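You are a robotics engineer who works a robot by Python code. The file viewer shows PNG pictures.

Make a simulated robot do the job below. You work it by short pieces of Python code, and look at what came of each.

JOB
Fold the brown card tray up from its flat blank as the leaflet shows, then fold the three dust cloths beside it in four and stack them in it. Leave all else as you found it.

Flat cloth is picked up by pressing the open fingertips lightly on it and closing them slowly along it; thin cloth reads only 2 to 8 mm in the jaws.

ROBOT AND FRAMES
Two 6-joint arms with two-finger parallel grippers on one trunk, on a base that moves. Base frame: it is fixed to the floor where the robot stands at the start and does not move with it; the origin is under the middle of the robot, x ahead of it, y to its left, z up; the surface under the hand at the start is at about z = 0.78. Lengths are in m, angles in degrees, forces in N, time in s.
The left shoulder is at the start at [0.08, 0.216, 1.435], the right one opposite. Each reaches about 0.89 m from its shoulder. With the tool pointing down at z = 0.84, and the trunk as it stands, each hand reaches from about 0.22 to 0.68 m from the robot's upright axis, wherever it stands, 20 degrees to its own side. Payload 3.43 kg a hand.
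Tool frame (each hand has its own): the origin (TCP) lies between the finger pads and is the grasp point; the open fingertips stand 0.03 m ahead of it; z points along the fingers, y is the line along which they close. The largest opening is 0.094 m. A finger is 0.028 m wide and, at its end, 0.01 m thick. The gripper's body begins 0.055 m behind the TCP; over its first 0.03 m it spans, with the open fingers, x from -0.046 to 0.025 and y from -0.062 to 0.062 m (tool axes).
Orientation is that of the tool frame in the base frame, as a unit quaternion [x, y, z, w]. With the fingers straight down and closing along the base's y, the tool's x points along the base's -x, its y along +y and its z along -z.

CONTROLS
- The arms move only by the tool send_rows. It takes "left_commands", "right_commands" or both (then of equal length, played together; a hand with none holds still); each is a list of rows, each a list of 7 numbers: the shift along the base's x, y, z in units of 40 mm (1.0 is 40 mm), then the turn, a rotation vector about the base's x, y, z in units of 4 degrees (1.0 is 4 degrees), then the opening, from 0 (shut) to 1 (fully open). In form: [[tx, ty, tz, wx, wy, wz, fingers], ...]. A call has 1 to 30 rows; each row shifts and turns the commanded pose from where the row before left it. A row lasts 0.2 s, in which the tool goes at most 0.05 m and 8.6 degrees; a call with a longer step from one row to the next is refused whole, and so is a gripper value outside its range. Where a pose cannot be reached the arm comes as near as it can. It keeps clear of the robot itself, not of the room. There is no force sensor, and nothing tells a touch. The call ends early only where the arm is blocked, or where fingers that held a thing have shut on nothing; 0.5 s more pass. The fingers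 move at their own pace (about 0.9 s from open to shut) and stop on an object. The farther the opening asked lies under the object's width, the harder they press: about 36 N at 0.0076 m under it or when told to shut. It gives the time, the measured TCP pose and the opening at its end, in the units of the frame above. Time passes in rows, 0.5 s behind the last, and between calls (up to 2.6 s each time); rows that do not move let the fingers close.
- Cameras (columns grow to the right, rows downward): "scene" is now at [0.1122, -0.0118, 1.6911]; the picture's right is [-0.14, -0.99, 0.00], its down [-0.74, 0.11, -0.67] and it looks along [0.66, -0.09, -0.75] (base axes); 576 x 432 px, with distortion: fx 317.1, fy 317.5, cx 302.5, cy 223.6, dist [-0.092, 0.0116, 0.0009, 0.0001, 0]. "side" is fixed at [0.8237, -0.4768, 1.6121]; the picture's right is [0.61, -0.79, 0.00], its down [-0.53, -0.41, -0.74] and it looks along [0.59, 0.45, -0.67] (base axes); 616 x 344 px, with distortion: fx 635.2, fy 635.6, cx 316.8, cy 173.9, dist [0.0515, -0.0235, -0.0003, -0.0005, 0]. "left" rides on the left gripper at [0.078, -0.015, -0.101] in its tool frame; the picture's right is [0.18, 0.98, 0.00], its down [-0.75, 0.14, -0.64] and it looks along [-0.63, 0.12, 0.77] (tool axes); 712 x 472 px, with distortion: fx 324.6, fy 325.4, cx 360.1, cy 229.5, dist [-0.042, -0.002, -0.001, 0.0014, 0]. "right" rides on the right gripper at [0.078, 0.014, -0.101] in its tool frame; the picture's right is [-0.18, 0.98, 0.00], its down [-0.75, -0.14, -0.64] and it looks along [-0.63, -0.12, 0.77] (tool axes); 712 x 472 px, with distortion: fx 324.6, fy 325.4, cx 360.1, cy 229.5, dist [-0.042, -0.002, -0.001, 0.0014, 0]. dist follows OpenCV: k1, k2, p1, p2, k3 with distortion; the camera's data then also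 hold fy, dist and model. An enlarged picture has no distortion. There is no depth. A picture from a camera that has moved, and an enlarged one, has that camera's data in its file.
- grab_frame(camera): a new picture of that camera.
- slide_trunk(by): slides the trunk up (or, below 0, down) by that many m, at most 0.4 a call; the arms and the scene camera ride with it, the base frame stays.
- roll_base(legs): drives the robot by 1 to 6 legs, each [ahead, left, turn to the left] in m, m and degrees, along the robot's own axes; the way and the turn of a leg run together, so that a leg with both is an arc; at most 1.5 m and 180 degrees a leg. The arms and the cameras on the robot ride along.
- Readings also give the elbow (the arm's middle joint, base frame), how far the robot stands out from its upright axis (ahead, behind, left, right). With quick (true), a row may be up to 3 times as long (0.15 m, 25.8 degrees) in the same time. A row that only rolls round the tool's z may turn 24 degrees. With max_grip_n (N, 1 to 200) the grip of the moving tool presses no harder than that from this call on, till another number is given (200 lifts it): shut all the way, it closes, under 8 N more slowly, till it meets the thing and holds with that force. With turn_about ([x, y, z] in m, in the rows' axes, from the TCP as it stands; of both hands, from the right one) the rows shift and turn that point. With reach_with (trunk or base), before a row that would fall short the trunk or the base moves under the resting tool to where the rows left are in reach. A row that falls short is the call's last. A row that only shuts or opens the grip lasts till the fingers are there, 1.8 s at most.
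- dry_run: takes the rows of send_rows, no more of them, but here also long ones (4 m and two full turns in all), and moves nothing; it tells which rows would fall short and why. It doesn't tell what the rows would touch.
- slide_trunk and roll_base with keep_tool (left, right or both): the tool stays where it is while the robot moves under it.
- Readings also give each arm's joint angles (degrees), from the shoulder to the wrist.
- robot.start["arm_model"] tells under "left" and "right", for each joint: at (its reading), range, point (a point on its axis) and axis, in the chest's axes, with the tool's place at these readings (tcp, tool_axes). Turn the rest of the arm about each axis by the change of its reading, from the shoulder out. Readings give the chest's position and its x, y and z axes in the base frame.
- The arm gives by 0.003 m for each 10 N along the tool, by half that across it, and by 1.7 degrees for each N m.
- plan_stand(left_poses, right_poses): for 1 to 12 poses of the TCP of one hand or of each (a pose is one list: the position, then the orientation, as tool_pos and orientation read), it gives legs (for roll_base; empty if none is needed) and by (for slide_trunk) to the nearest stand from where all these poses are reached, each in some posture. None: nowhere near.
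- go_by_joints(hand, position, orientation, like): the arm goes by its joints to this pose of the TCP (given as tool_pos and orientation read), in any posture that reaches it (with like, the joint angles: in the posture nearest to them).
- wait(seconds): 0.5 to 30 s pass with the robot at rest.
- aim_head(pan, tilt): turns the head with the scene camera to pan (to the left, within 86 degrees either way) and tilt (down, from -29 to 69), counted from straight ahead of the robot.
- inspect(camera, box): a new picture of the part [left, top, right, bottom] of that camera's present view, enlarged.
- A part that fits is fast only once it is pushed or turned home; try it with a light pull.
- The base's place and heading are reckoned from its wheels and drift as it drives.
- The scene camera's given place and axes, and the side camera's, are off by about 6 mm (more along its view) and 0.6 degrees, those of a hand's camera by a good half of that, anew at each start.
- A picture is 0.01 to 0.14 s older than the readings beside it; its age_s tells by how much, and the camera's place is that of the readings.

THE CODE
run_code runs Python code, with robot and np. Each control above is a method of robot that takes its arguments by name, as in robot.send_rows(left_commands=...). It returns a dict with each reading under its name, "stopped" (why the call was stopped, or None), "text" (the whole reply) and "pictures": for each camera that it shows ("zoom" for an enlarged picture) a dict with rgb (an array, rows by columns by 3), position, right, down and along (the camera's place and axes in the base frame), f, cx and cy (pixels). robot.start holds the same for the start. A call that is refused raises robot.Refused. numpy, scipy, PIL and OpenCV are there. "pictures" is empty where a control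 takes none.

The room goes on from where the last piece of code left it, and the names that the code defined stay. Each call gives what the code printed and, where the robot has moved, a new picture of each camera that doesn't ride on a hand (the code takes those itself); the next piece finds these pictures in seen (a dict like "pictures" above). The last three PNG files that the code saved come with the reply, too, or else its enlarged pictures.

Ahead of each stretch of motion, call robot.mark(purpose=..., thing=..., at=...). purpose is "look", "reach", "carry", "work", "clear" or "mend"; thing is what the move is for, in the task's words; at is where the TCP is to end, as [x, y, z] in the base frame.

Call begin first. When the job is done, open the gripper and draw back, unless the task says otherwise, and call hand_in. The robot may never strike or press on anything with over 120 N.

Request:
begin()

```text
The code runs in /workdir/runs/start0.
t: 0.0
left_tool_pos: [0.5292, 0.2226, 0.9654]
left_orientation: [0.0, 1.0, 0.0, 0.0]
left_grip_width: 0.094
left_joint angles: [0.9, 16.4, 0.0, 93.5, 0.0, -109.9, -0.9]
left_elbow: [0.218, 0.218, 1.098]
right_tool_pos: [0.6041, -0.2046, 1.011]
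right_orientation: [0.001, 1.0, 0.0, -0.001]
right_grip_width: 0.094
right_joint angles: [-1.2, 30.1, 0.0, 80.4, 0.0, -110.5, 1.3]
right_elbow: [0.294, -0.211, 1.14]
trunk travel left (down, up): [-0.766, 0.074]
robot x, y, heading: [-0.0021, -0.0023, -0.1]
stands out: [0.65, 0.33, 0.3, 0.3]
chest position: [0.0004, -0.0, 1.4348]
chest axes: [[1.0, 0.0, -0.0003], [0.0, 1.0, 0.0], [0.0003, 0.0, 1.0]]
head pan, tilt: [-8.2, 48.2]
at 0 s; pictures: scene, side
```

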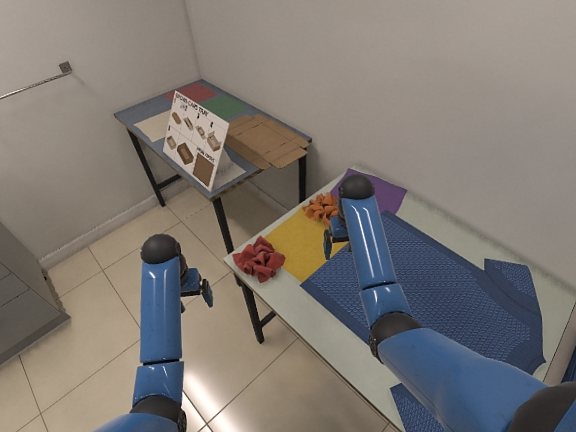

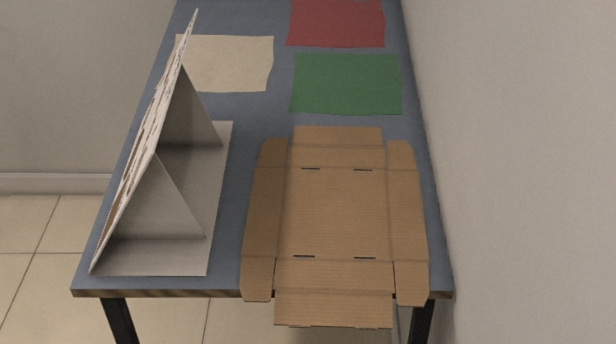

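```python
from PIL import Image
import json
print({k:(v if k!='pictures' else None) for k,v in robot.start.items()})
r=robot.inspect(camera="scene", box=[150,80,250,200])
Image.fromarray(r['pictures']['zoom']['rgb']).save('z1.png')
print(r['text'])
r=robot.inspect(camera="scene", box=[100,60,330,220])
Image.fromarray(r['pictures']['zoom']['rgb']).save('z2.png')
r=robot.inspect(camera="side", box=[220,110,460,340])
Image.fromarray(r['pictures']['zoom']['rgb']).save('z3.png')
```

```text
{'stopped': None, 'text': 't: 0.0\nleft_tool_pos: [0.5292, 0.2226, 0.9654]\nleft_orientation: [0.0, 1.0, 0.0, 0.0]\nleft_grip_width: 0.094\nleft_joint angles: [0.9, 16.4, 0.0, 93.5, 0.0, -109.9, -0.9]\nleft_elbow: [0.218, 0.218, 1.098]\nright_tool_pos: [0.6041, -0.2046, 1.011]\nright_orientation: [0.001, 1.0, 0.0, -0.001]\nright_grip_width: 0.094\nright_joint angles: [-1.2, 30.1, 0.0, 80.4, 0.0, -110.5, 1.3]\nright_elbow: [0.294, -0.211, 1.14]\ntrunk travel left (down, up): [-0.766, 0.074]\nrobot x, y, heading: [-0.0021, -0.0023, -0.1]\nstands out: [0.65, 0.33, 0.3, 0.3]\nchest position: [0.0004, -0.0, 1.4348]\nchest axes: [[1.0, 0.0, -0.0003], [0.0, 1.0, 0.0], [0.0003, 0.0, 1.0]]\nhead pan, tilt: [-8.2, 48.2]', 't': 0.0, 'left_tool_pos': [0.5292, 0.2226, 0.9654], 'left_orientation': [0.0, 1.0, 0.0, 0.0], 'left_grip_width': 0.094, 'left_joint angles': [0.9, 16.4, 0.0, 93.5, 0.0, -109.9, -0.9], 'left_elbow': [0.218, 0.218, 1.098], 'right_tool_pos': [0.6041, -0.2046, 1.011], 'right_orientation': [0.001, 1.0, 0.0, -0.001], 'right_grip_width': 0.094, 'right_joint angles': [-1.2, 30.1, 0.0, 80.4, 0.0, -110.5, 1.3], 'right_elbow': [0.294, -0.211, 1.14], 'trunk travel left (down, up)': [-0.766, 0.074], 'robot x, y, heading': [-0.0021, -0.0023, -0.1], 'stands out': [0.65, 0.33, 0.3, 0.3], 'chest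 position': [0.0004, -0.0, 1.4348], 'chest axes': [[1.0, 0.0, -0.0003], [0.0, 1.0, 0.0], [0.0003, 0.0, 1.0]], 'head pan, tilt': [-8.2, 48.2], 'pictures': None, 'arm_model': {'left': {'at': [0.89, 16.39, 0.0, 93.45, 0.01, -109.87, -0.87], 'range': [[-107.0, 107.0], [-66.0, 124.0], [0.0, 0.0], [2.0, 147.0], [-164.0, 164.0], [-115.0, 115.0], [-172.0, 172.0]], 'point': [[0.0796, 0.2156, 0.1021], [0.0796, 0.2156, 0.0002], [0.1103, 0.2161, -0.1041], [0.2175, 0.2178, -0.337], [0.3256, 0.2194, -0.3373], [0.5287, 0.2226, -0.2639], [0.5287, 0.2226, -0.3339]], 'axis': [[-0.0003, 0.0, 1.0], [0.0155, -0.9999, 0.0], [0.0, 0.0, 0.0], [0.0155, -0.9999, 0.0], [-0.9404, -0.0146, -0.3397], [0.0155, -0.9999, 0.0001], [0.0001, 0.0001, 1.0]], 'slides': [False, False, False, False, False, False, False], 'tcp': [0.5287, 0.2226, -0.4689], 'tool_axes': [[-1.0, -0.0004, 0.0001], [-0.0004, 1.0, -0.0001], [-0.0001, -0.0001, -1.0]]}, 'right': {'at': [-1.2, 30.1, 0.0, 80.37, 0.03, -110.53, 1.28], 'range': [[-107.0, 107.0], [-66.0, 124.0], [0.0, 0.0], [2.0, 147.0], [-164.0, 164.0], [-115.0, 115.0], [-172.0, 172.0]], 'point': [[0.0796, -0.2156, 0.1021], [0.0796, -0.2156, 0.0002], [0.1341, -0.2145, -0.0938], [0.2934, -0.2112, -0.2947], [0.4015, -0.2089, -0.2938], [0.6038, -0.2047, -0.2183], [0.6037, -0.2046, -0.2883]], 'axis': [[0.0003, 0.0, -1.0], [0.0209, -0.9998, 0.0], [0.0, 0.0, 0.0], [0.0209, -0.9998, 0.0], [0.9366, 0.0196, 0.35], [0.0211, -0.9998, -0.0006], [-0.0008, 0.0005, -1.0]], 'slides': [False, False, False, False, False, False, False], 'tcp': [0.6036, -0.2046, -0.4233], 'tool_axes': [[-1.0, 0.0012, 0.0008], [0.0012, 1.0, 0.0005], [-0.0008, 0.0005, -1.0]]}}}
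3.45 times; it has an f, cx and cy of its own
at 0 s; pictures: z1.png, z2.png, z3.png
```

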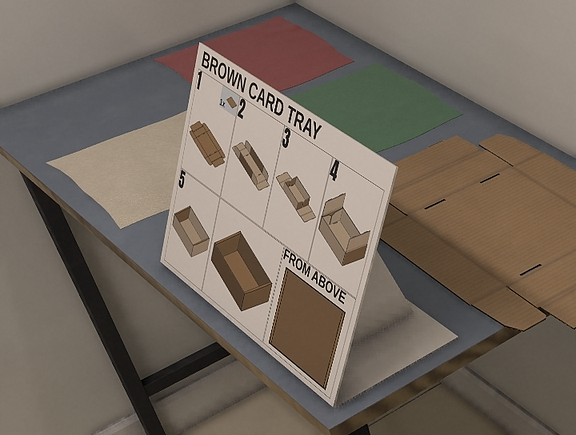

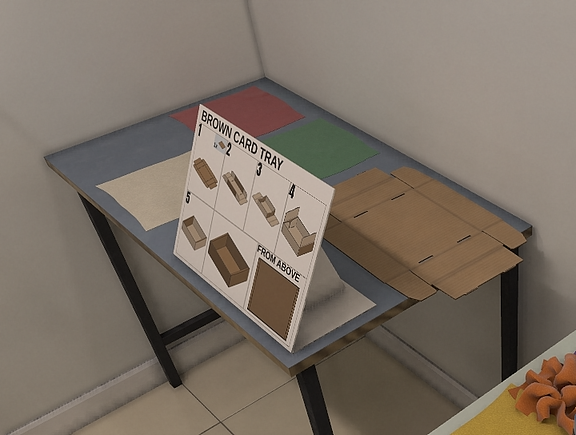

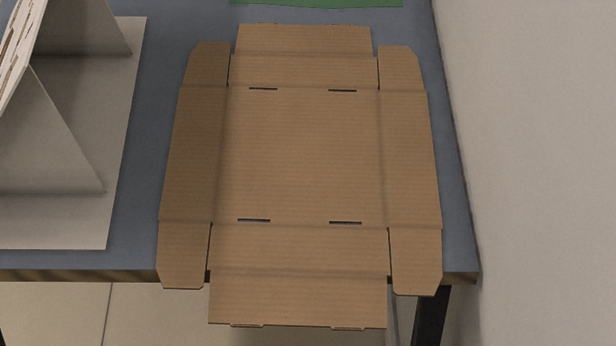

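```python
import cv2
def save(r,name,key='zoom'):
    Image.fromarray(r['pictures'][key]['rgb']).save(name)
r=robot.inspect(camera="scene", box=[160,88,232,142]); save(r,'z1.png'); print(r['text'])
r=robot.inspect(camera="scene", box=[155,130,227,194]); save(r,'z2.png')
print({k:v for k,v in r['pictures']['zoom'].items() if k!='rgb'})
for c in ['scene','side']:
    print({k:v for k,v in robot.start['pictures'][c].items() if k!='rgb'})
Image.fromarray(robot.start['pictures']['scene']['rgb']).resize((1152,864),Image.LANCZOS).save('z3.png')
```

```text
7.46 times; it has an f, cx and cy of its own
{'position': array([ 0.1122, -0.0118,  1.6911]), 'right': array([-0.1424, -0.9898,  0.    ]), 'down': array([-0.738 ,  0.1062, -0.6664]), 'along': array([ 0.6596, -0.0949, -0.7456]), 'f': 2069.5, 'cx': 1031.7, 'cy': 629.1, 'age_s': 0.047}
{'position': array([ 0.1122, -0.0118,  1.6911]), 'right': array([-0.1424, -0.9898,  0.    ]), 'down': array([-0.738 ,  0.1062, -0.6664]), 'along': array([ 0.6596, -0.0949, -0.7456]), 'f': 317.1, 'cx': 302.5, 'cy': 223.6, 'fy': 317.5, 'dist': array([-0.092 ,  0.0116,  0.0009,  0.0001,  0.    ]), 'model': 'radial', 'age_s': 0.047}
{'position': array([ 0.8237, -0.4768,  1.6121]), 'right': array([ 0.6106, -0.7919,  0.    ]), 'down': array([-0.5295, -0.4083, -0.7436]), 'along': array([ 0.5888,  0.454 , -0.6687]), 'f': 635.2, 'cx': 316.8, 'cy': 173.9, 'fy': 635.6, 'dist': array([ 0.0515, -0.0235, -0.0003, -0.0005,  0.    ]), 'model': 'radial', 'age_s': 0.018}
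at 0 s; pictures: z1.png, z2.png, z3.png
```

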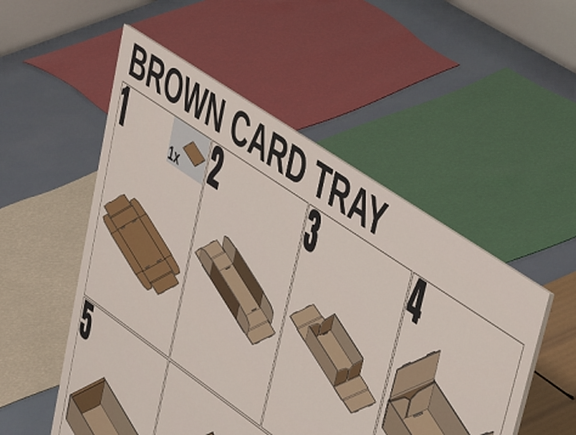

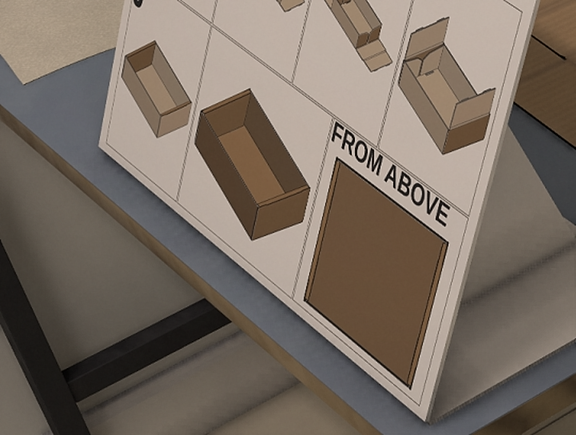

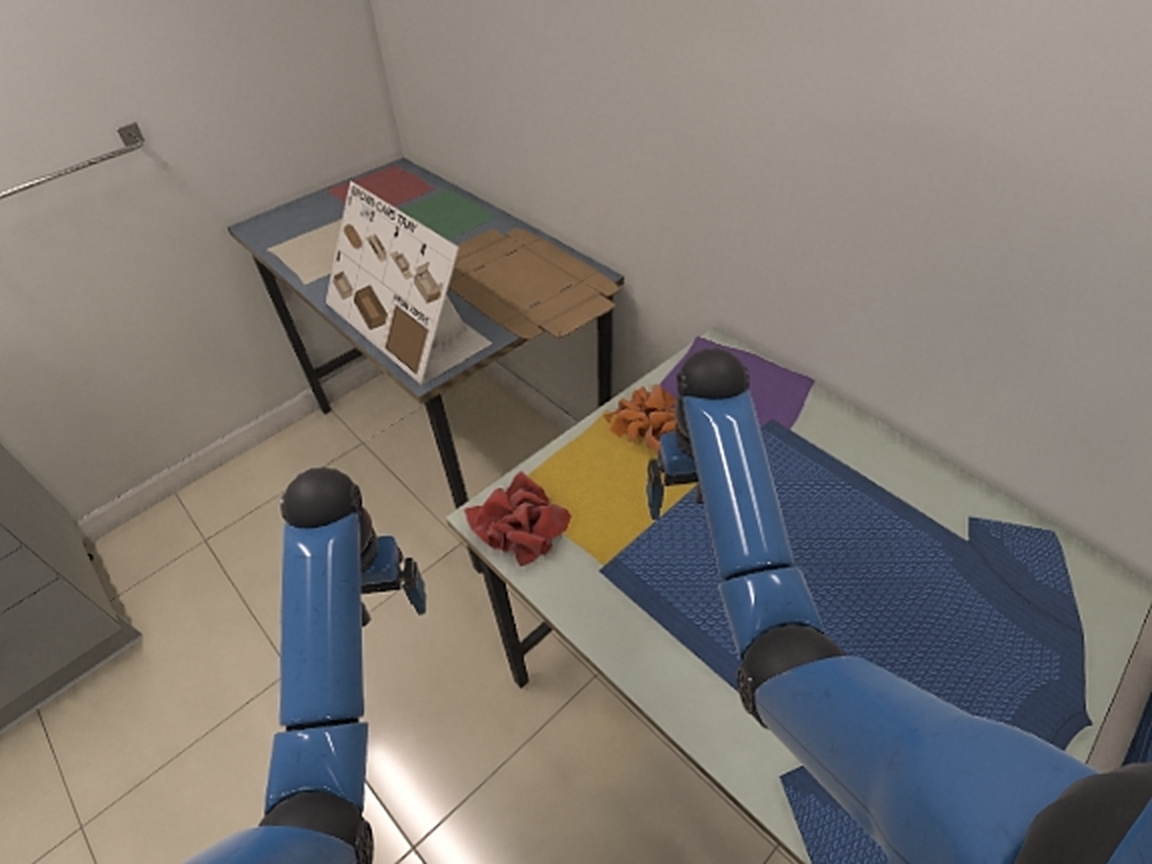

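```python
def K(p): return np.array([[p['f'],0,p['cx']],[0,p.get('fy',p['f']),p['cy']],[0,0,1.]])
def D(p): return np.array(p.get('dist',np.zeros(5)),float)
def Rm(p):
    R=np.array([p['right'],p['down'],p['along']],float)
    U,S,Vt=np.linalg.svd(R); return U@Vt
def ray(p,u,v):
    n=cv2.undistortPointsIter(np.array([[[u,v]]],float),K(p),D(p),None,None,(3,50,1e-9))[0,0]
    d=Rm(p).T@np.array([n[0],n[1],1]); return np.array(p['position'],float),d/np.linalg.norm(d)
def onz(p,u,v,z):
    o,d=ray(p,u,v); return o+d*(z-o[2])/d[2]
def tri(*obs):
    A=np.zeros((3,3));b=np.zeros(3);rs=[]
    for p,u,v in obs:
        o,d=ray(p,u,v);M=np.eye(3)-np.outer(d,d);A+=M;b+=M@o;rs.append((o,M))
    X=np.linalg.solve(A,b); return X,[round(float(np.linalg.norm(M@(X-o))),4) for o,M in rs]
def proj(p,X):
    X=np.atleast_2d(np.array(X,float)); c=(X-np.array(p['position']))@Rm(p).T
    x=c[:,0]/c[:,2];y=c[:,1]/c[:,2];k=D(p);r2=x*x+y*y
    rad=1+k[0]*r2+k[1]*r2*r2+k[4]*r2**3
    xd=x*rad+2*k[2]*x*y+k[3]*(r2+2*x*x); yd=y*rad+k[2]*(r2+2*y*y)+2*k[3]*x*y
    Km=K(p); uv=np.stack([xd*Km[0,0]+Km[0,2],yd*Km[1,1]+Km[1,2]],1)
    uv[(c[:,2]<=0.01)|(r2>3.0)]=-1e4
    return uv
S0=robot.start['pictures']['scene']; SD0=robot.start['pictures']['side']
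np.set_printoptions(precision=4,suppress=True)
pairs={'tab_nearL':((210,199.5),(71,291)),'tab_nearR':((312,139),(452,293)),'cream':((153.5,141.5),(181,91)),'blank_nl':((280,167.5),(274,324)),'blank_nr':((307.5,151.5),(392,327)),'leaf_top':((229.5,123),(155,153)),'leaf_top2':((175,90.5),(197,9)),'leafbase':((245,172),(206,275)),'green':((248,109.5),(402,114))}
for k,(a,b) in pairs.items(): print(k,tri((S0,*a),(SD0,*b)))
```

```text
tab_nearL (array([1.0913, 0.2287, 0.7885]), [0.0053, 0.0053])
tab_nearR (array([ 1.459 , -0.2584,  0.7913]), [0.0062, 0.0062])
cream (array([1.6427, 0.5723, 0.7384]), [0.0119, 0.0119])
blank_nl (array([ 1.2335, -0.0773,  0.8058]), [0.0071, 0.0071])
blank_nr (array([ 1.3413, -0.2186,  0.8009]), [0.0079, 0.0079])
leaf_top (array([1.2186, 0.1077, 1.0546]), [0.0048, 0.0048])
leaf_top2 (array([1.5459, 0.36  , 1.055 ]), [0.0058, 0.0058])
leafbase (array([1.2452, 0.0805, 0.7901]), [0.0063, 0.0063])
green (array([1.8168, 0.0566, 0.7904]), [0.0032, 0.0032])
at 0 s; pictures: none, as the robot has not moved
```

```python
TH=np.radians(37.0)
def uv2w(u,v,z): 
    u=np.asarray(u,float);v=np.asarray(v,float)
    return np.stack([u*np.cos(TH)-v*np.sin(TH),u*np.sin(TH)+v*np.cos(TH),np.broadcast_to(z,u.shape)],-1)
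def w2uv(X):
    X=np.asarray(X,float);return np.stack([X[...,0]*np.cos(TH)+X[...,1]*np.sin(TH),-X[...,0]*np.sin(TH)+X[...,1]*np.cos(TH),X[...,2]],-1)
def ortho(p,z,ur,vr,res,grid=0.1,name=None):
    # picture right = +u, picture up = +v
    us=np.arange(ur[0],ur[1],res); vs=np.arange(vr[1],vr[0],-res)
    U,V=np.meshgrid(us,vs); X=uv2w(U,V,z).reshape(-1,3)
    q=proj(p,X).reshape(len(vs),len(us),2).astype(np.float32)
    im=cv2.remap(np.ascontiguousarray(p['rgb']),q[...,0],q[...,1],cv2.INTER_CUBIC)
    if grid:
        ov=im.copy()
        for g in np.arange(np.ceil(ur[0]/grid)*grid,ur[1],grid):
            c=int(round((g-ur[0])/res)); cv2.line(ov,(c,0),(c,len(vs)),(0,255,255),1); cv2.putText(im,'%.2f'%g,(c+2,12),0,0.4,(255,255,0),1);cv2.putText(ov,'%.2f'%g,(c+2,12),0,0.4,(255,255,0),1)
        for g in np.arange(np.ceil(vr[0]/grid)*grid,vr[1],grid):
            c=int(round((vr[1]-g)/res)); cv2.line(ov,(0,c),(len(us),c),(0,255,255),1); cv2.putText(im,'%.2f'%g,(2,c-2),0,0.4,(255,255,0),1);cv2.putText(ov,'%.2f'%g,(2,c-2),0,0.4,(255,255,0),1)
        im=cv2.addWeighted(im,0.75,ov,0.25,0)
    if name: Image.fromarray(im).save(name)
    return im
ortho(S0,0.787,(-0.4,2.2),(-1.3,0.7),0.0025,0.2,'z1.png')
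ortho(SD0,0.787,(0.8,2.1),(-1.2,-0.35),0.00125,0.1,'z2.png')
ortho(S0,0.0,(-0.6,2.4),(-1.4,1.4),0.003,0.2,'z3.png')
```

```text
at 0 s; pictures: z1.png, z2.png, z3.png
```

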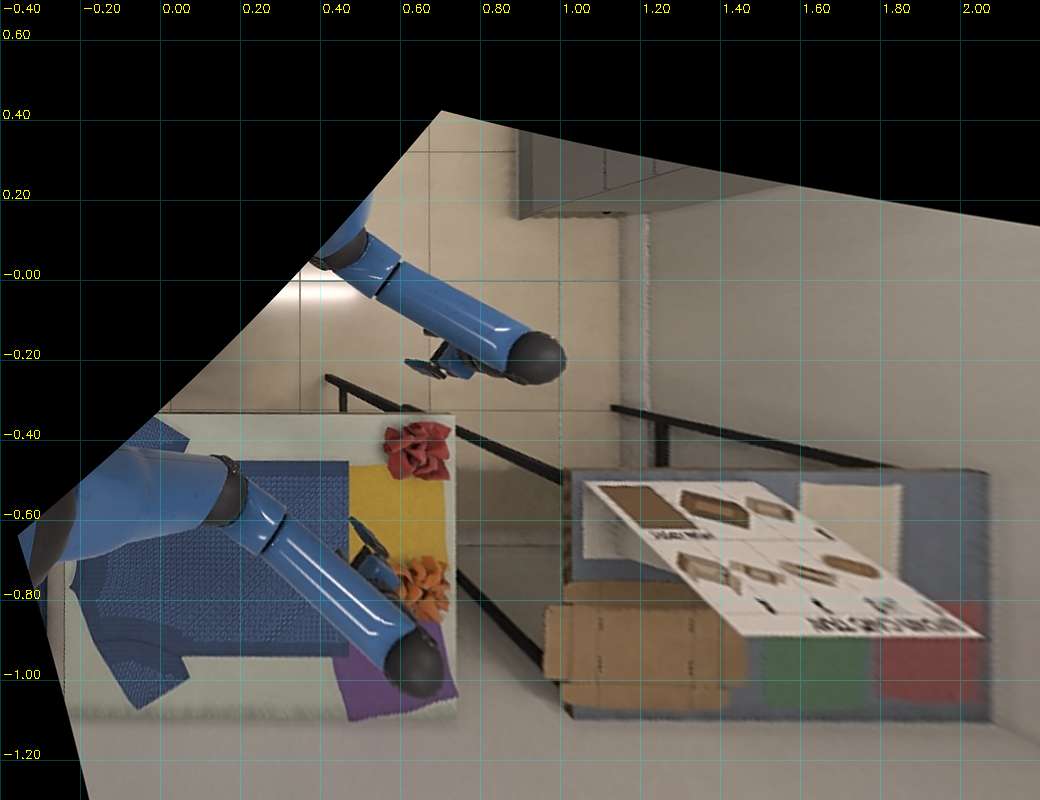

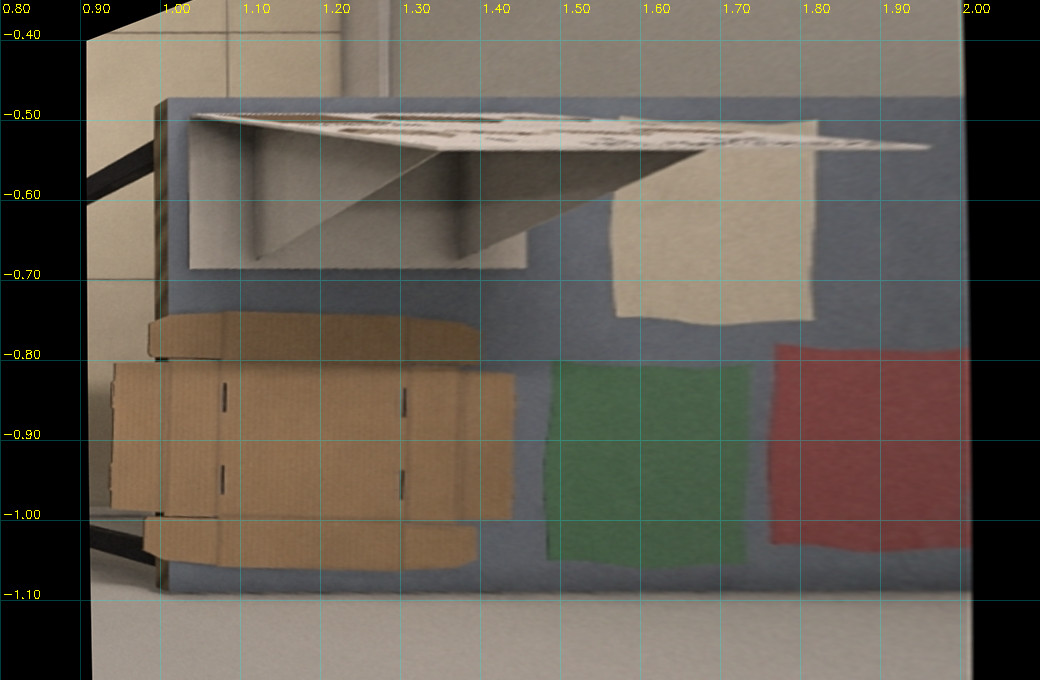

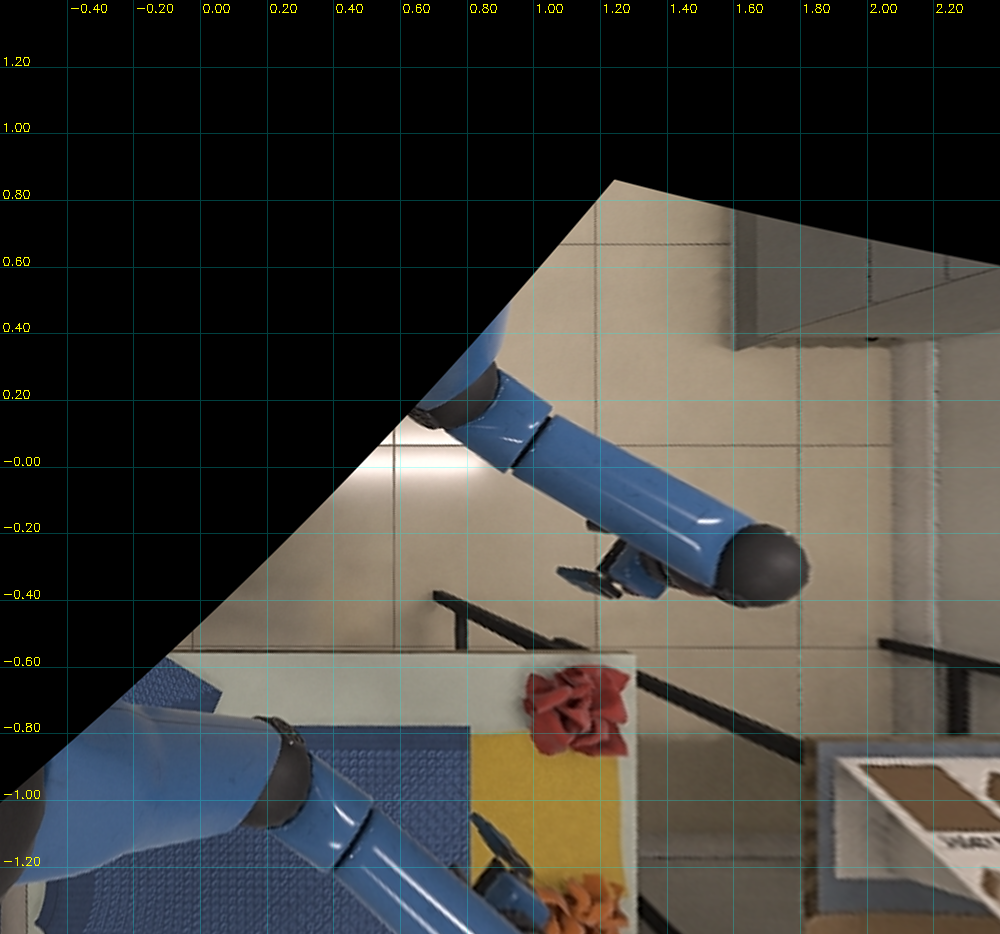

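```python
from scipy.spatial.transform import Rotation as Ro
def Rdown(yaw_deg):  # tool down, robot-like heading yaw
    return Ro.from_euler('z',yaw_deg,degrees=True)*Ro.from_quat([0,1,0,0])
for (ul,vl,ur,vr) in [(1.3,-0.9,1.08,-0.9),(1.3,-1.0,1.08,-1.0),(1.3,-0.8,1.08,-0.8),(1.73,-1.05,1.49,-1.05),(2.0,-1.03,1.77,-1.03)]:
    q=list(Rdown(-53).as_quat())
    try:
        r=robot.plan_stand(left_poses=[list(uv2w(ul,vl,0.83))+q],right_poses=[list(uv2w(ur,vr,0.83))+q])
        print(r['text'])
    except robot.Refused as e: print('ref',e)
r=robot.grab_frame(camera='left'); save(r,'z1.png','left')
r=robot.grab_frame(camera='right'); save(r,'z2.png','right')
r=robot.inspect(camera="side", box=[230,230,340,335]); save(r,'z3.png')
```

```text
legs: [[1.2, 0.6, 0.0], [0.0, 0.0, -60.0]]
by: -0.2
legs: None
by: None
legs: [[1.125, 0.6, 0.0], [0.0, 0.0, -60.0]]
by: -0.2
legs: None
by: None
legs: None
by: None
at 0 s; pictures: scene, side, z1.png, z2.png, z3.png
```

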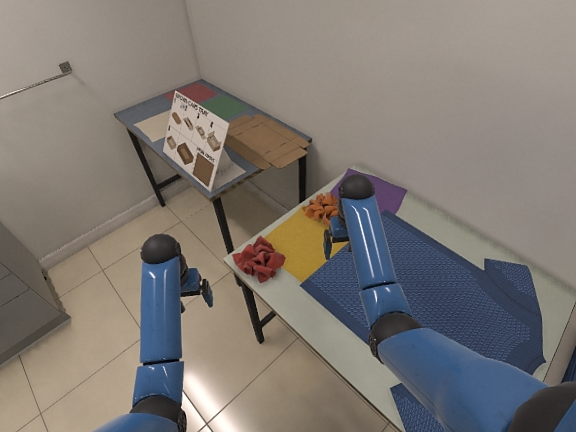

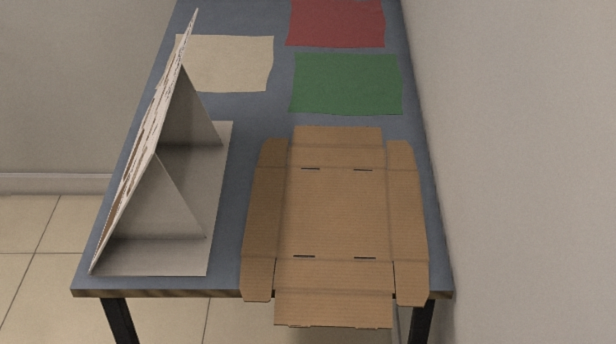

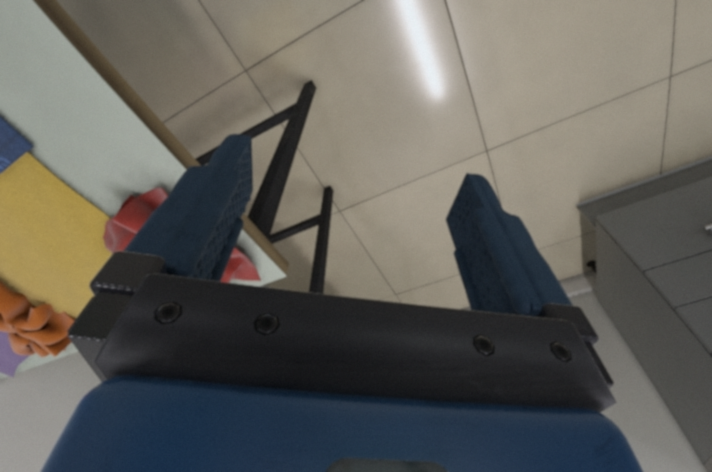

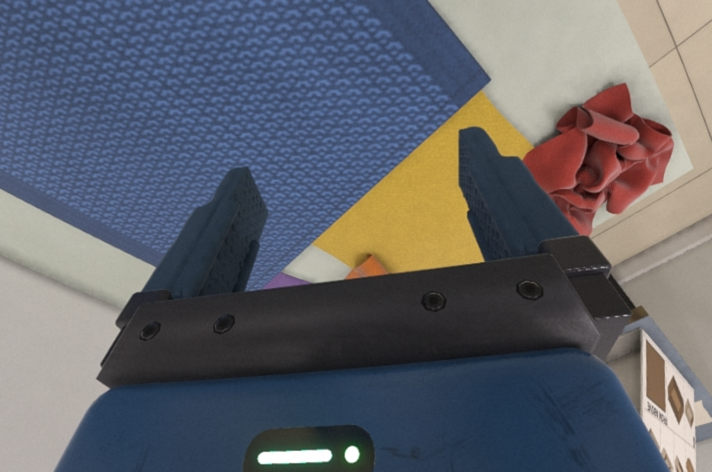

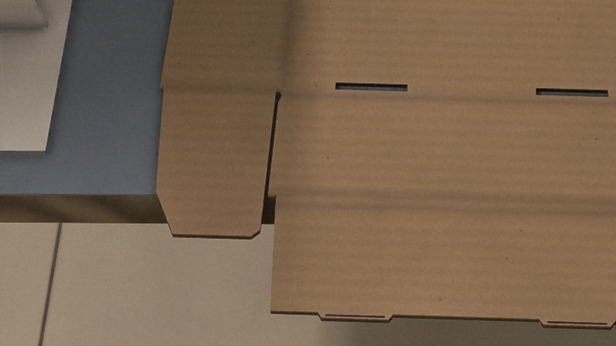

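```python
def legs2pose(legs,x=0,y=0,h=0):
    for a,l,t in legs:
        c,s=np.cos(np.radians(h)),np.sin(np.radians(h))
        x+=a*c-l*s;y+=a*s+l*c;h+=t
    return x,y,h
for hand in ['left','right']:
  for u in [1.1,1.3,1.5,1.75,2.0]:
    for v in [-0.85,-0.92,-0.97,-1.02,-1.07]:
        q=list(Rdown(-53).as_quat())
        r=robot.plan_stand(**{hand+'_poses':[list(uv2w(u,v,0.82))+q]})
        if r['legs'] is None: print(hand,u,v,None); continue
        x,y,h=legs2pose(r['legs']); print(hand,u,v,w2uv([x,y,0])[:2],h,r['by'])
```

```text
left 1.1 -0.85 [ 1.0946 -0.1675] -90.0 -0.2
left 1.1 -0.92 [ 0.9896 -0.1822] -90.0 -0.2
left 1.1 -0.97 [ 0.9896 -0.1822] -90.0 -0.2
left 1.1 -1.02 None
left 1.1 -1.07 None
left 1.3 -0.85 [ 0.9896 -0.1822] -90.0 -0.2
left 1.3 -0.92 [ 1.3195 -0.243 ] -90.0 -0.2
left 1.3 -0.97 [ 1.3195 -0.243 ] -90.0 -0.2
left 1.3 -1.02 [ 1.3195 -0.243 ] -90.0 -0.3
left 1.3 -1.07 [ 1.3195 -0.243 ] -90.0 -0.4
left 1.5 -0.85 [ 1.3195 -0.243 ] -60.0 -0.2
left 1.5 -0.92 [ 1.3195 -0.243 ] -90.0 -0.1
left 1.5 -0.97 [ 1.3195 -0.243 ] -90.0 -0.2
left 1.5 -1.02 [ 1.3195 -0.243 ] -90.0 -0.2
left 1.5 -1.07 [ 1.3195 -0.243 ] -90.0 -0.3
left 1.75 -0.85 [ 1.3195 -0.243 ] -90.0 -0.2
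left 1.75 -0.92 [ 1.3195 -0.243 ] -60.0 -0.3
left 1.75 -0.97 [ 1.3195 -0.243 ] -90.0 -0.3
left 1.75 -1.02 None
left 1.75 -1.07 None
left 2.0 -0.85 None
left 2.0 -0.92 None
left 2.0 -0.97 None
left 2.0 -1.02 None
left 2.0 -1.07 None
right 1.1 -0.85 [ 1.0347 -0.1223] 15.0 -0.2
right 1.1 -0.92 [ 0.9896 -0.1822] 30.0 -0.2
right 1.1 -0.97 [ 1.3195 -0.243 ] 0.0 -0.2
right 1.1 -1.02 [ 1.3195 -0.243 ] 0.0 -0.2
right 1.1 -1.07 [ 1.3195 -0.243 ] 0.0 -0.3
right 1.3 -0.85 [ 1.1997 -0.1527] 0.0 -0.2
right 1.3 -0.92 [ 1.2596 -0.1979] 0.0 -0.2
right 1.3 -0.97 [ 1.3195 -0.243 ] 0.0 -0.2
right 1.3 -1.02 [ 1.3195 -0.243 ] 0.0 -0.2
right 1.3 -1.07 [ 1.3195 -0.243 ] 0.0 -0.3
right 1.5 -0.85 [ 1.3195 -0.243 ] 0.0 -0.1
right 1.5 -0.92 [ 1.3195 -0.243 ] 0.0 -0.2
right 1.5 -0.97 [ 1.3195 -0.243 ] 15.0 -0.2
right 1.5 -1.02 [ 1.3195 -0.243 ] 0.0 -0.3
right 1.5 -1.07 [ 1.3195 -0.243 ] 15.0 -0.3
right 1.75 -0.85 [ 1.3195 -0.243 ] 30.0 -0.2
right 1.75 -0.92 [ 1.3195 -0.243 ] 30.0 -0.2
right 1.75 -0.97 [ 1.3195 -0.243 ] 30.0 -0.3
right 1.75 -1.02 None
right 1.75 -1.07 None
right 2.0 -0.85 None
right 2.0 -0.92 None
right 2.0 -0.97 None
right 2.0 -1.02 None
right 2.0 -1.07 None
at 0 s; pictures: scene, side
```

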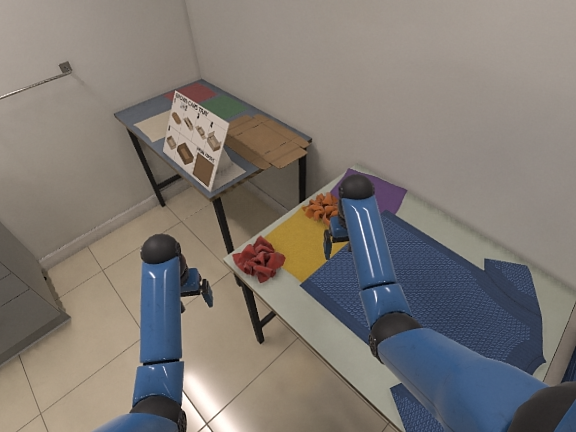

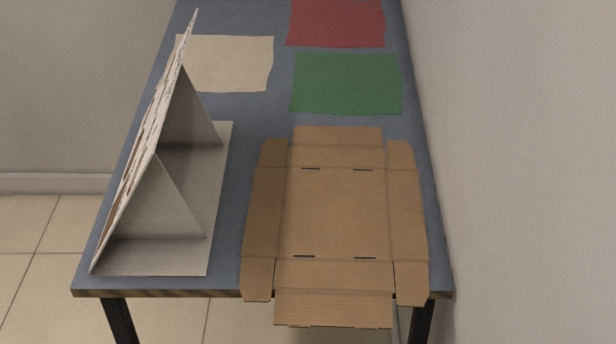

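```python
from scipy.optimize import least_squares
from scipy.spatial.transform import Slerp
AM=robot.start['arm_model']
IDX=[0,1,3,4,5,6]
def fk_chest(hand,q,pts=False):
    m=AM[hand]; R=np.eye(3); t=np.zeros(3); P=[]
    for i in range(7):
        p=np.array(m['point'][i]); P.append(R@p+t)
        a=np.array(m['axis'][i],float)
        if np.linalg.norm(a)<0.5: continue
        Ri=Ro.from_rotvec(a/np.linalg.norm(a)*np.radians(q[i]-m['at'][i])).as_matrix()
        t=t+R@(p-Ri@p); R=R@Ri
    T=np.array(m['tool_axes']).T; U,_,Vt=np.linalg.svd(T); T=U@Vt
    pos=R@np.array(m['tcp'])+t
    return (pos,R@T,np.array(P)) if pts else (pos,R@T)
# room frame (u,v,z) is used for all planning; RW turns room vectors to base frame
RW=Ro.from_euler('z',np.degrees(TH),degrees=True)
def chest_of(u,v,head_room,z): return (np.array([u,v,z]),Ro.from_euler('z',head_room,degrees=True).as_matrix())
def ik(hand,pos,R,chest,q0=None):
    cp,cR=chest; p=cR.T@(np.array(pos)-cp); Rc=cR.T@(R.as_matrix() if isinstance(R,Ro) else R)
    m=AM[hand]; lo=np.array(m['range'])[IDX,0]; hi=np.array(m['range'])[IDX,1]
    q0=np.array(m['at'] if q0 is None else q0,float)
    def f(x):
        q=np.zeros(7);q[IDX]=x; a,B=fk_chest(hand,q)
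        return np.r_[(a-p)*1000,Ro.from_matrix(B@Rc.T).as_rotvec()*200]
    s=least_squares(f,np.clip(q0[IDX],lo+1e-3,hi-1e-3),bounds=(lo,hi),xtol=1e-5,ftol=1e-6,max_nfev=60)
    q=np.zeros(7);q[IDX]=s.x; e=f(s.x)
    _,_,P=fk_chest(hand,q,True)
    return q,np.linalg.norm(e[:3]),np.degrees(np.linalg.norm(e[3:])/200),P@cR.T+cp
def Rzy(z,y):
    z=np.array(z,float);z/=np.linalg.norm(z);y=np.array(y,float);y-=z*(y@z);y/=np.linalg.norm(y)
    return Ro.from_matrix(np.array([np.cross(y,z),y,z]).T)
# leaflet measurement from zooms
r=robot.inspect(camera='side',box=[70,0,270,300]); ZL=r['pictures']['zoom']; save(r,'z1.png')
r=robot.inspect(camera='scene',box=[140,85,260,200]); ZS=r['pictures']['zoom']; save(r,'z2.png')
print(ZL['rgb'].shape,ZS['rgb'].shape)
sl=np.array([0,0.5,-0.866]); nrm=np.array([0,0.866,0.5])
for vb in [-0.10,-0.14]:
  ch=chest_of(1.30,vb,-90,1.505)
  for sgn in [1,-1]:
    q0=None
    for u in [1.25,1.4,1.55,1.7,1.84]:
        q,e,a,P=ik('left',[u,-0.635,1.04],Rzy(sl,sgn*nrm),ch,q0); q0=q
        print(vb,sgn,u,q.round(0),round(e,1),round(a,1))
```

```text
(346, 616, 3) (435, 576, 3)
-0.1 1 1.25 [ -25.   55.    0.   22.   13. -104.  116.] 0.0 0.0
-0.1 1 1.4 [ -12.   44.    0.   40.    7. -115.  103.] 21.1 1.7
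-0.1 1 1.55 [   4.   45.    0.   38.   -2. -115.   86.] 29.5 2.9
-0.1 1 1.7 [  18.   44.    0.   42.  -10. -115.   70.] 6.0 0.4
-0.1 1 1.84 [ 30.  60.   0.  12. -15. -96.  61.] 11.0 3.2
-0.1 -1 1.25 [ -25.   55.    0.   22.   13. -104.  -64.] 0.0 0.0
-0.1 -1 1.4 [ -12.   44.    0.   40.    7. -115.  -77.] 21.1 1.7
-0.1 -1 1.55 [   4.   45.    0.   38.   -2. -115.  -94.] 29.5 2.9
-0.1 -1 1.7 [  18.   44.    0.   42.  -10. -115. -110.] 6.0 0.4
-0.1 -1 1.84 [  30.   60.    0.   12.  -15.  -96. -119.] 11.0 3.2
-0.14 1 1.25 [ -27.   42.    0.   47.   15. -115.  120.] 4.6 0.1
-0.14 1 1.4 [ -13.   41.    0.   42.    7. -115.  104.] 48.9 3.0
-0.14 1 1.55 [   4.   43.    0.   35.   -2. -115.   86.] 55.4 6.4
-0.14 1 1.7 [  20.   40.    0.   46.  -11. -115.   68.] 33.0 1.1
-0.14 1 1.84 [  32.   50.    0.   31.  -16. -107.   57.] 0.0 0.0
-0.14 -1 1.25 [ -27.   42.    0.   47.   15. -115.  -60.] 4.6 0.1
-0.14 -1 1.4 [ -13.   41.    0.   42.    7. -115.  -76.] 48.9 3.0
-0.14 -1 1.55 [   4.   43.    0.   35.   -2. -115.  -94.] 55.4 6.4
-0.14 -1 1.7 [  20.   40.    0.   46.  -11. -115. -112.] 33.0 1.1
-0.14 -1 1.84 [  32.   50.    0.   31.  -16. -107. -123.] 0.0 0.0
at 0 s; pictures: z1.png, z2.png
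```

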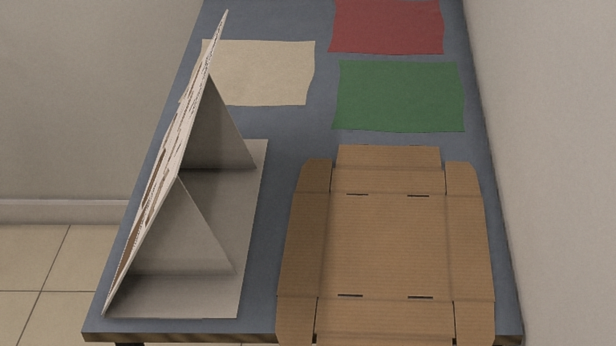

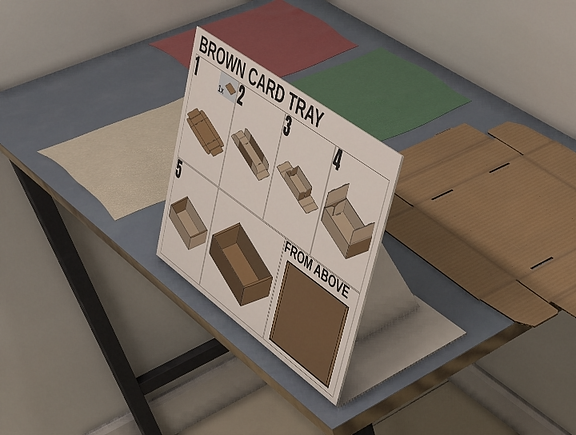

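```python
def zoom(cam,box,name=None,up=1):
    r=robot.inspect(camera=cam,box=[int(b) for b in box]); p=r['pictures']['zoom']
    if name:
        im=Image.fromarray(p['rgb'])
        if up!=1: im=im.resize((int(im.width*up),int(im.height*up)),Image.LANCZOS)
        im.save(name)
    return p
ZA=zoom('side',[240,118,432,200],'z1.png',2)
ZB=zoom('side',[236,240,436,335],'z2.png',2)
ZC=zoom('scene',[222,108,316,175],'z3.png',2)
```

```text
at 0 s; pictures: z1.png, z2.png, z3.png
```

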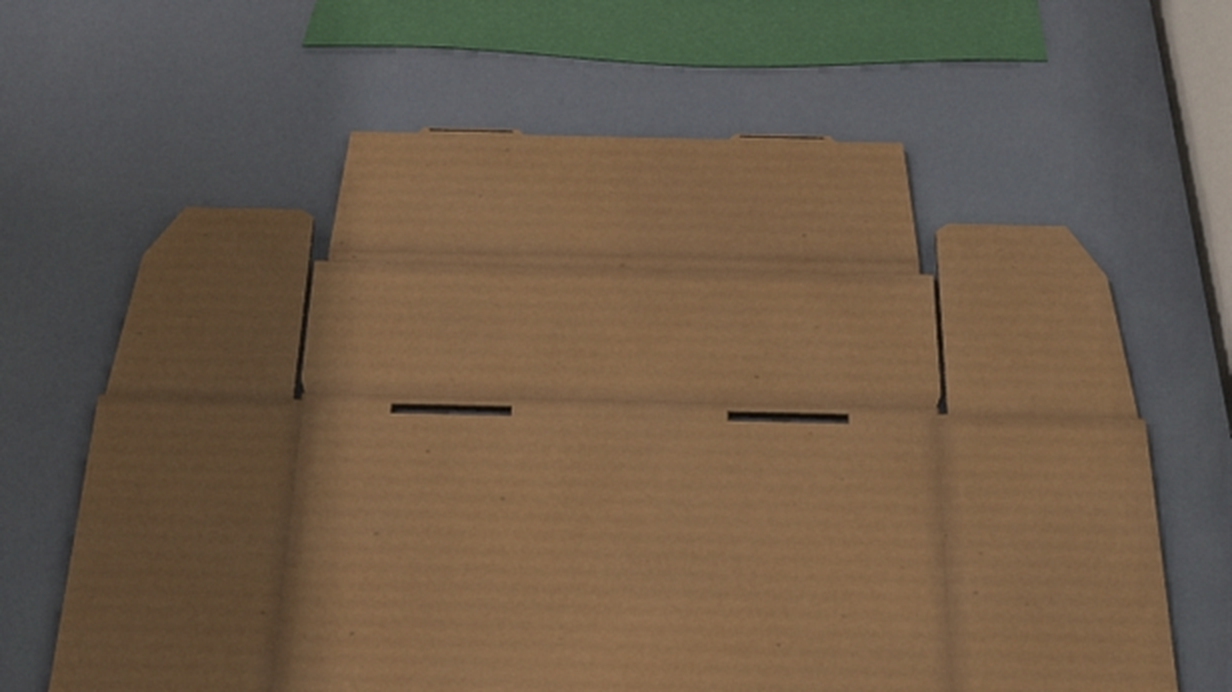

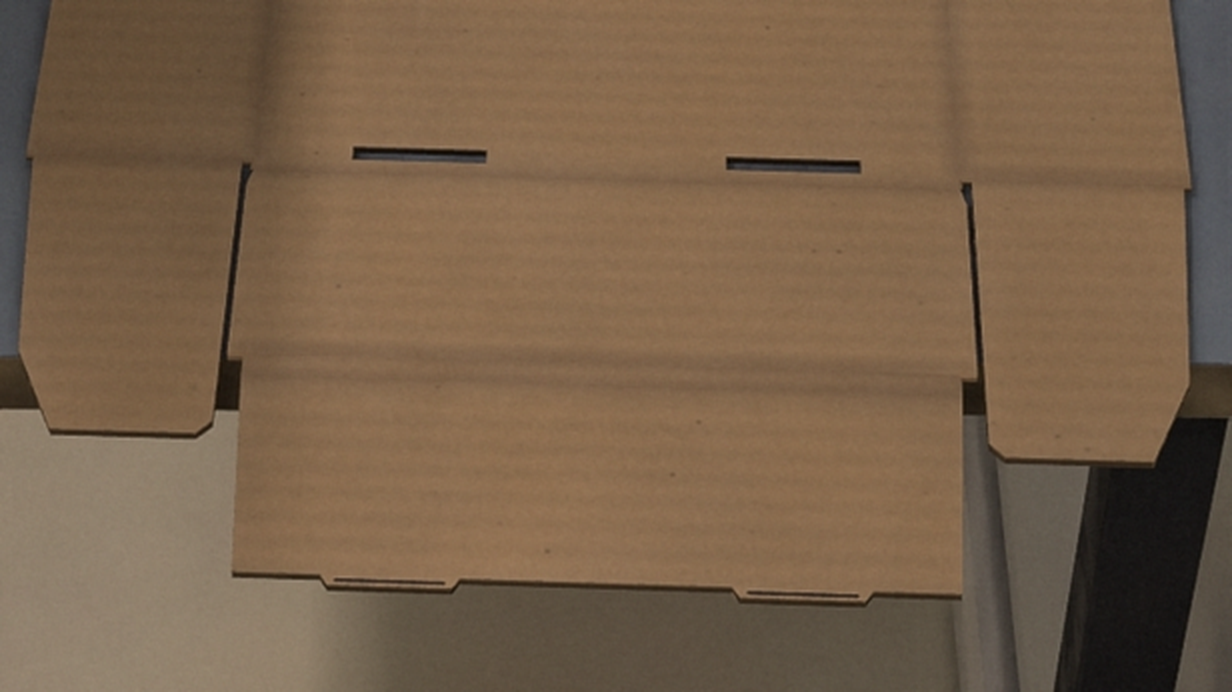

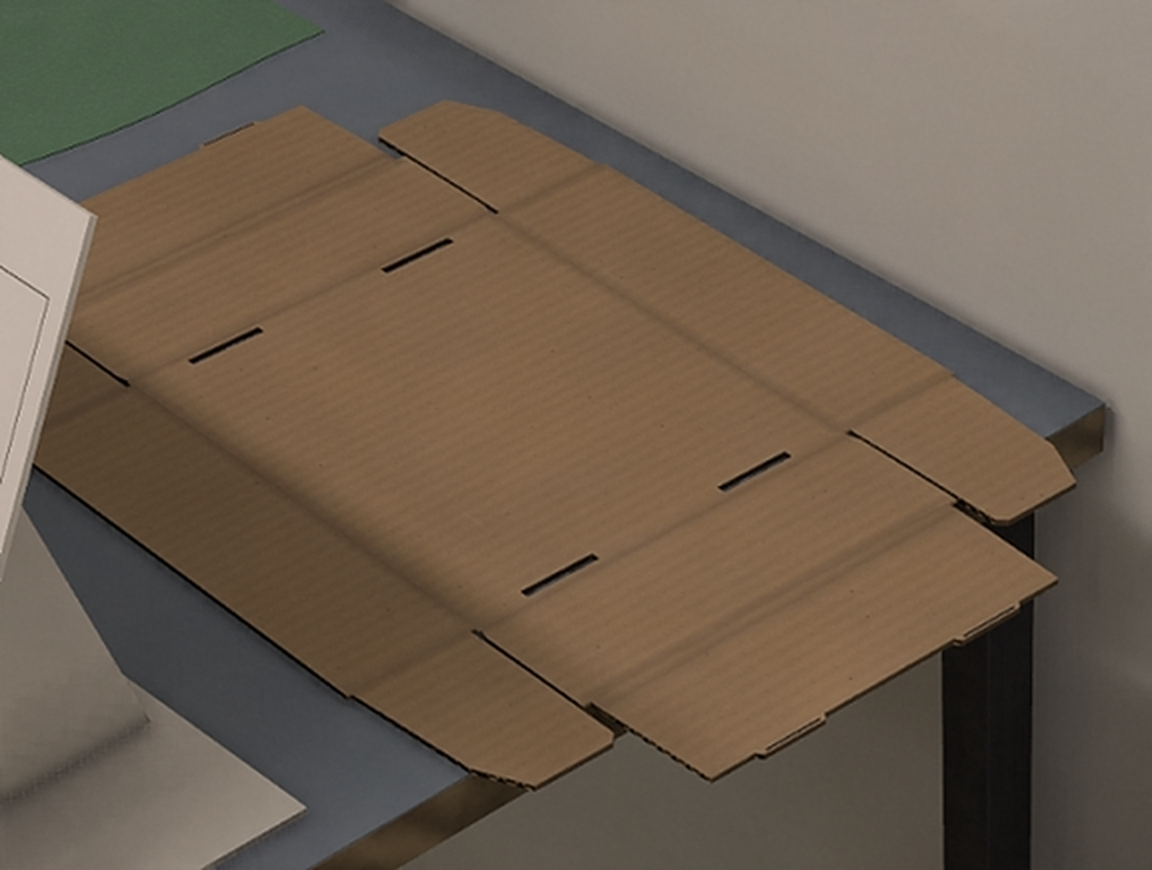

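```python
P={'slotR_near_a':(ZB,(354,153),(524,594)),'slotR_near_b':(ZB,(486,156),(597,557)),'slotR_far_a':(ZB,(727,163),(721,489)),'slotR_far_b':(ZB,(860,166),(789,455)),
'slotL_near_a':(ZA,(391,409),(190,361)),'slotL_near_b':(ZA,(511,411),(261,330)),'slotL_far_a':(ZA,(728,416),(384,270)),'slotL_far_b':(ZA,(848,419),(451,241)),
'nearwall_R':(ZB,(27,156),(349,697)),'farwall_R':(ZB,(1192,188),(954,374)),'farwall_L':(ZA,(1145,420),(606,165)),
'earNR_out':(ZB,(51,430),(530,787)),'earNR_in':(ZB,(196,433),(611,742)),'earFR_in':(ZB,(1005,458),(1004,521)),'earFR_out':(ZB,(1155,461),(1075,484)),
'innR_near':(ZB,(233,571),(712,778)),'innR_far':(ZB,(962,594),(1057,579)),'outR_near':(ZB,(227,357),(590,703)),'outR_far':(ZB,(977,378),(957,502)),
'innL_far':(ZA,(903,143),(303,106)),'earFL_out':(ZA,(1065,226),(447,100)),'earFL_in':(ZA,(945,225),(379,131)),'outL_far':(ZA,(933,275),(402,157)),
'green_c':(ZA,(1047,61),(324,31)),'tabcorner':(ZB,(1232,366),(1103,403))}
T3={}
for k,(z,a,b) in P.items():
    X,e=tri((z,a[0]/2,a[1]/2),(ZC,b[0]/2,b[1]/2)); T3[k]=w2uv(X); print(k,T3[k],e[0], w2uv(onz(z,a[0]/2,a[1]/2,0.79))[:2])
```

```text
slotR_near_a [ 1.0784 -0.8284  0.7967] 0.0054 [ 1.0772 -0.8294]
slotR_near_b [ 1.077  -0.8645  0.7969] 0.005 [ 1.0765 -0.8656]
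slotR_far_a [ 1.0757 -0.9301  0.797 ] 0.0054 [ 1.0747 -0.9315]
slotR_far_b [ 1.0748 -0.9664  0.7966] 0.005 [ 1.0741 -0.9679]
slotL_near_a [ 1.2996 -0.8345  0.7977] 0.0058 [ 1.2997 -0.8353]
slotL_near_b [ 1.2992 -0.8709  0.7969] 0.0053 [ 1.2991 -0.8718]
slotL_far_a [ 1.2973 -0.9364  0.7976] 0.0056 [ 1.2976 -0.9377]
slotL_far_b [ 1.2965 -0.9727  0.7968] 0.0051 [ 1.2966 -0.974 ]
nearwall_R [ 1.0762 -0.7392  0.7966] 0.0052 [ 1.0751 -0.7398]
farwall_R [ 1.0691 -1.0558  0.7959] 0.0054 [ 1.0673 -1.0577]
farwall_L [ 1.2968 -1.0624  0.7967] 0.0049 [ 1.2972 -1.064 ]
earNR_out [ 0.9873 -0.7539  0.7946] 0.0061 [ 0.9834 -0.7552]
earNR_in [ 0.9849 -0.7914  0.7964] 0.0057 [ 0.9828 -0.7924]
earFR_in [ 0.9812 -0.9975  0.7946] 0.0061 [ 0.9773 -0.9992]
earFR_out [ 0.9793 -1.0356  0.7952] 0.0052 [ 0.9768 -1.0374]
innR_near [ 0.9425 -0.8035  0.7968] 0.0053 [ 0.941  -0.8045]
innR_far [ 0.9384 -0.9833  0.7962] 0.0055 [ 0.9363 -0.9851]
outR_near [ 1.0053 -0.7984  0.8003] 0.0049 [ 1.0072 -0.7989]
outR_far [ 1.0041 -0.9925  0.7958] 0.0049 [ 1.0026 -0.9941]
innL_far [ 1.4318 -0.998   0.7973] 0.005 [ 1.4331 -0.9994]
earFL_out [ 1.3881 -1.0467  0.7983] 0.005 [ 1.3904 -1.0485]
earFL_in [ 1.3901 -1.0087  0.797 ] 0.0053 [ 1.3905 -1.0101]
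outL_far [ 1.3674 -1.0034  0.7954] 0.0055 [ 1.3654 -1.0045]
green_c [ 1.4812 -1.0496  0.795 ] 0.0056 [ 1.4786 -1.0506]
tabcorner [ 0.9835 -1.0527  0.825 ] 0.0028 [ 1.0072 -1.0608]
at 0 s; pictures: none, as the robot has not moved
```

```python
g1=zoom('scene',[150,235,240,320],'z1.png',2)
g2=zoom('right',[400,100,640,320],'z2.png',1.5)
g3=zoom('right',[90,140,330,360],'z3.png',1.5)
```

```text
at 0 s; pictures: z1.png, z2.png, z3.png
```

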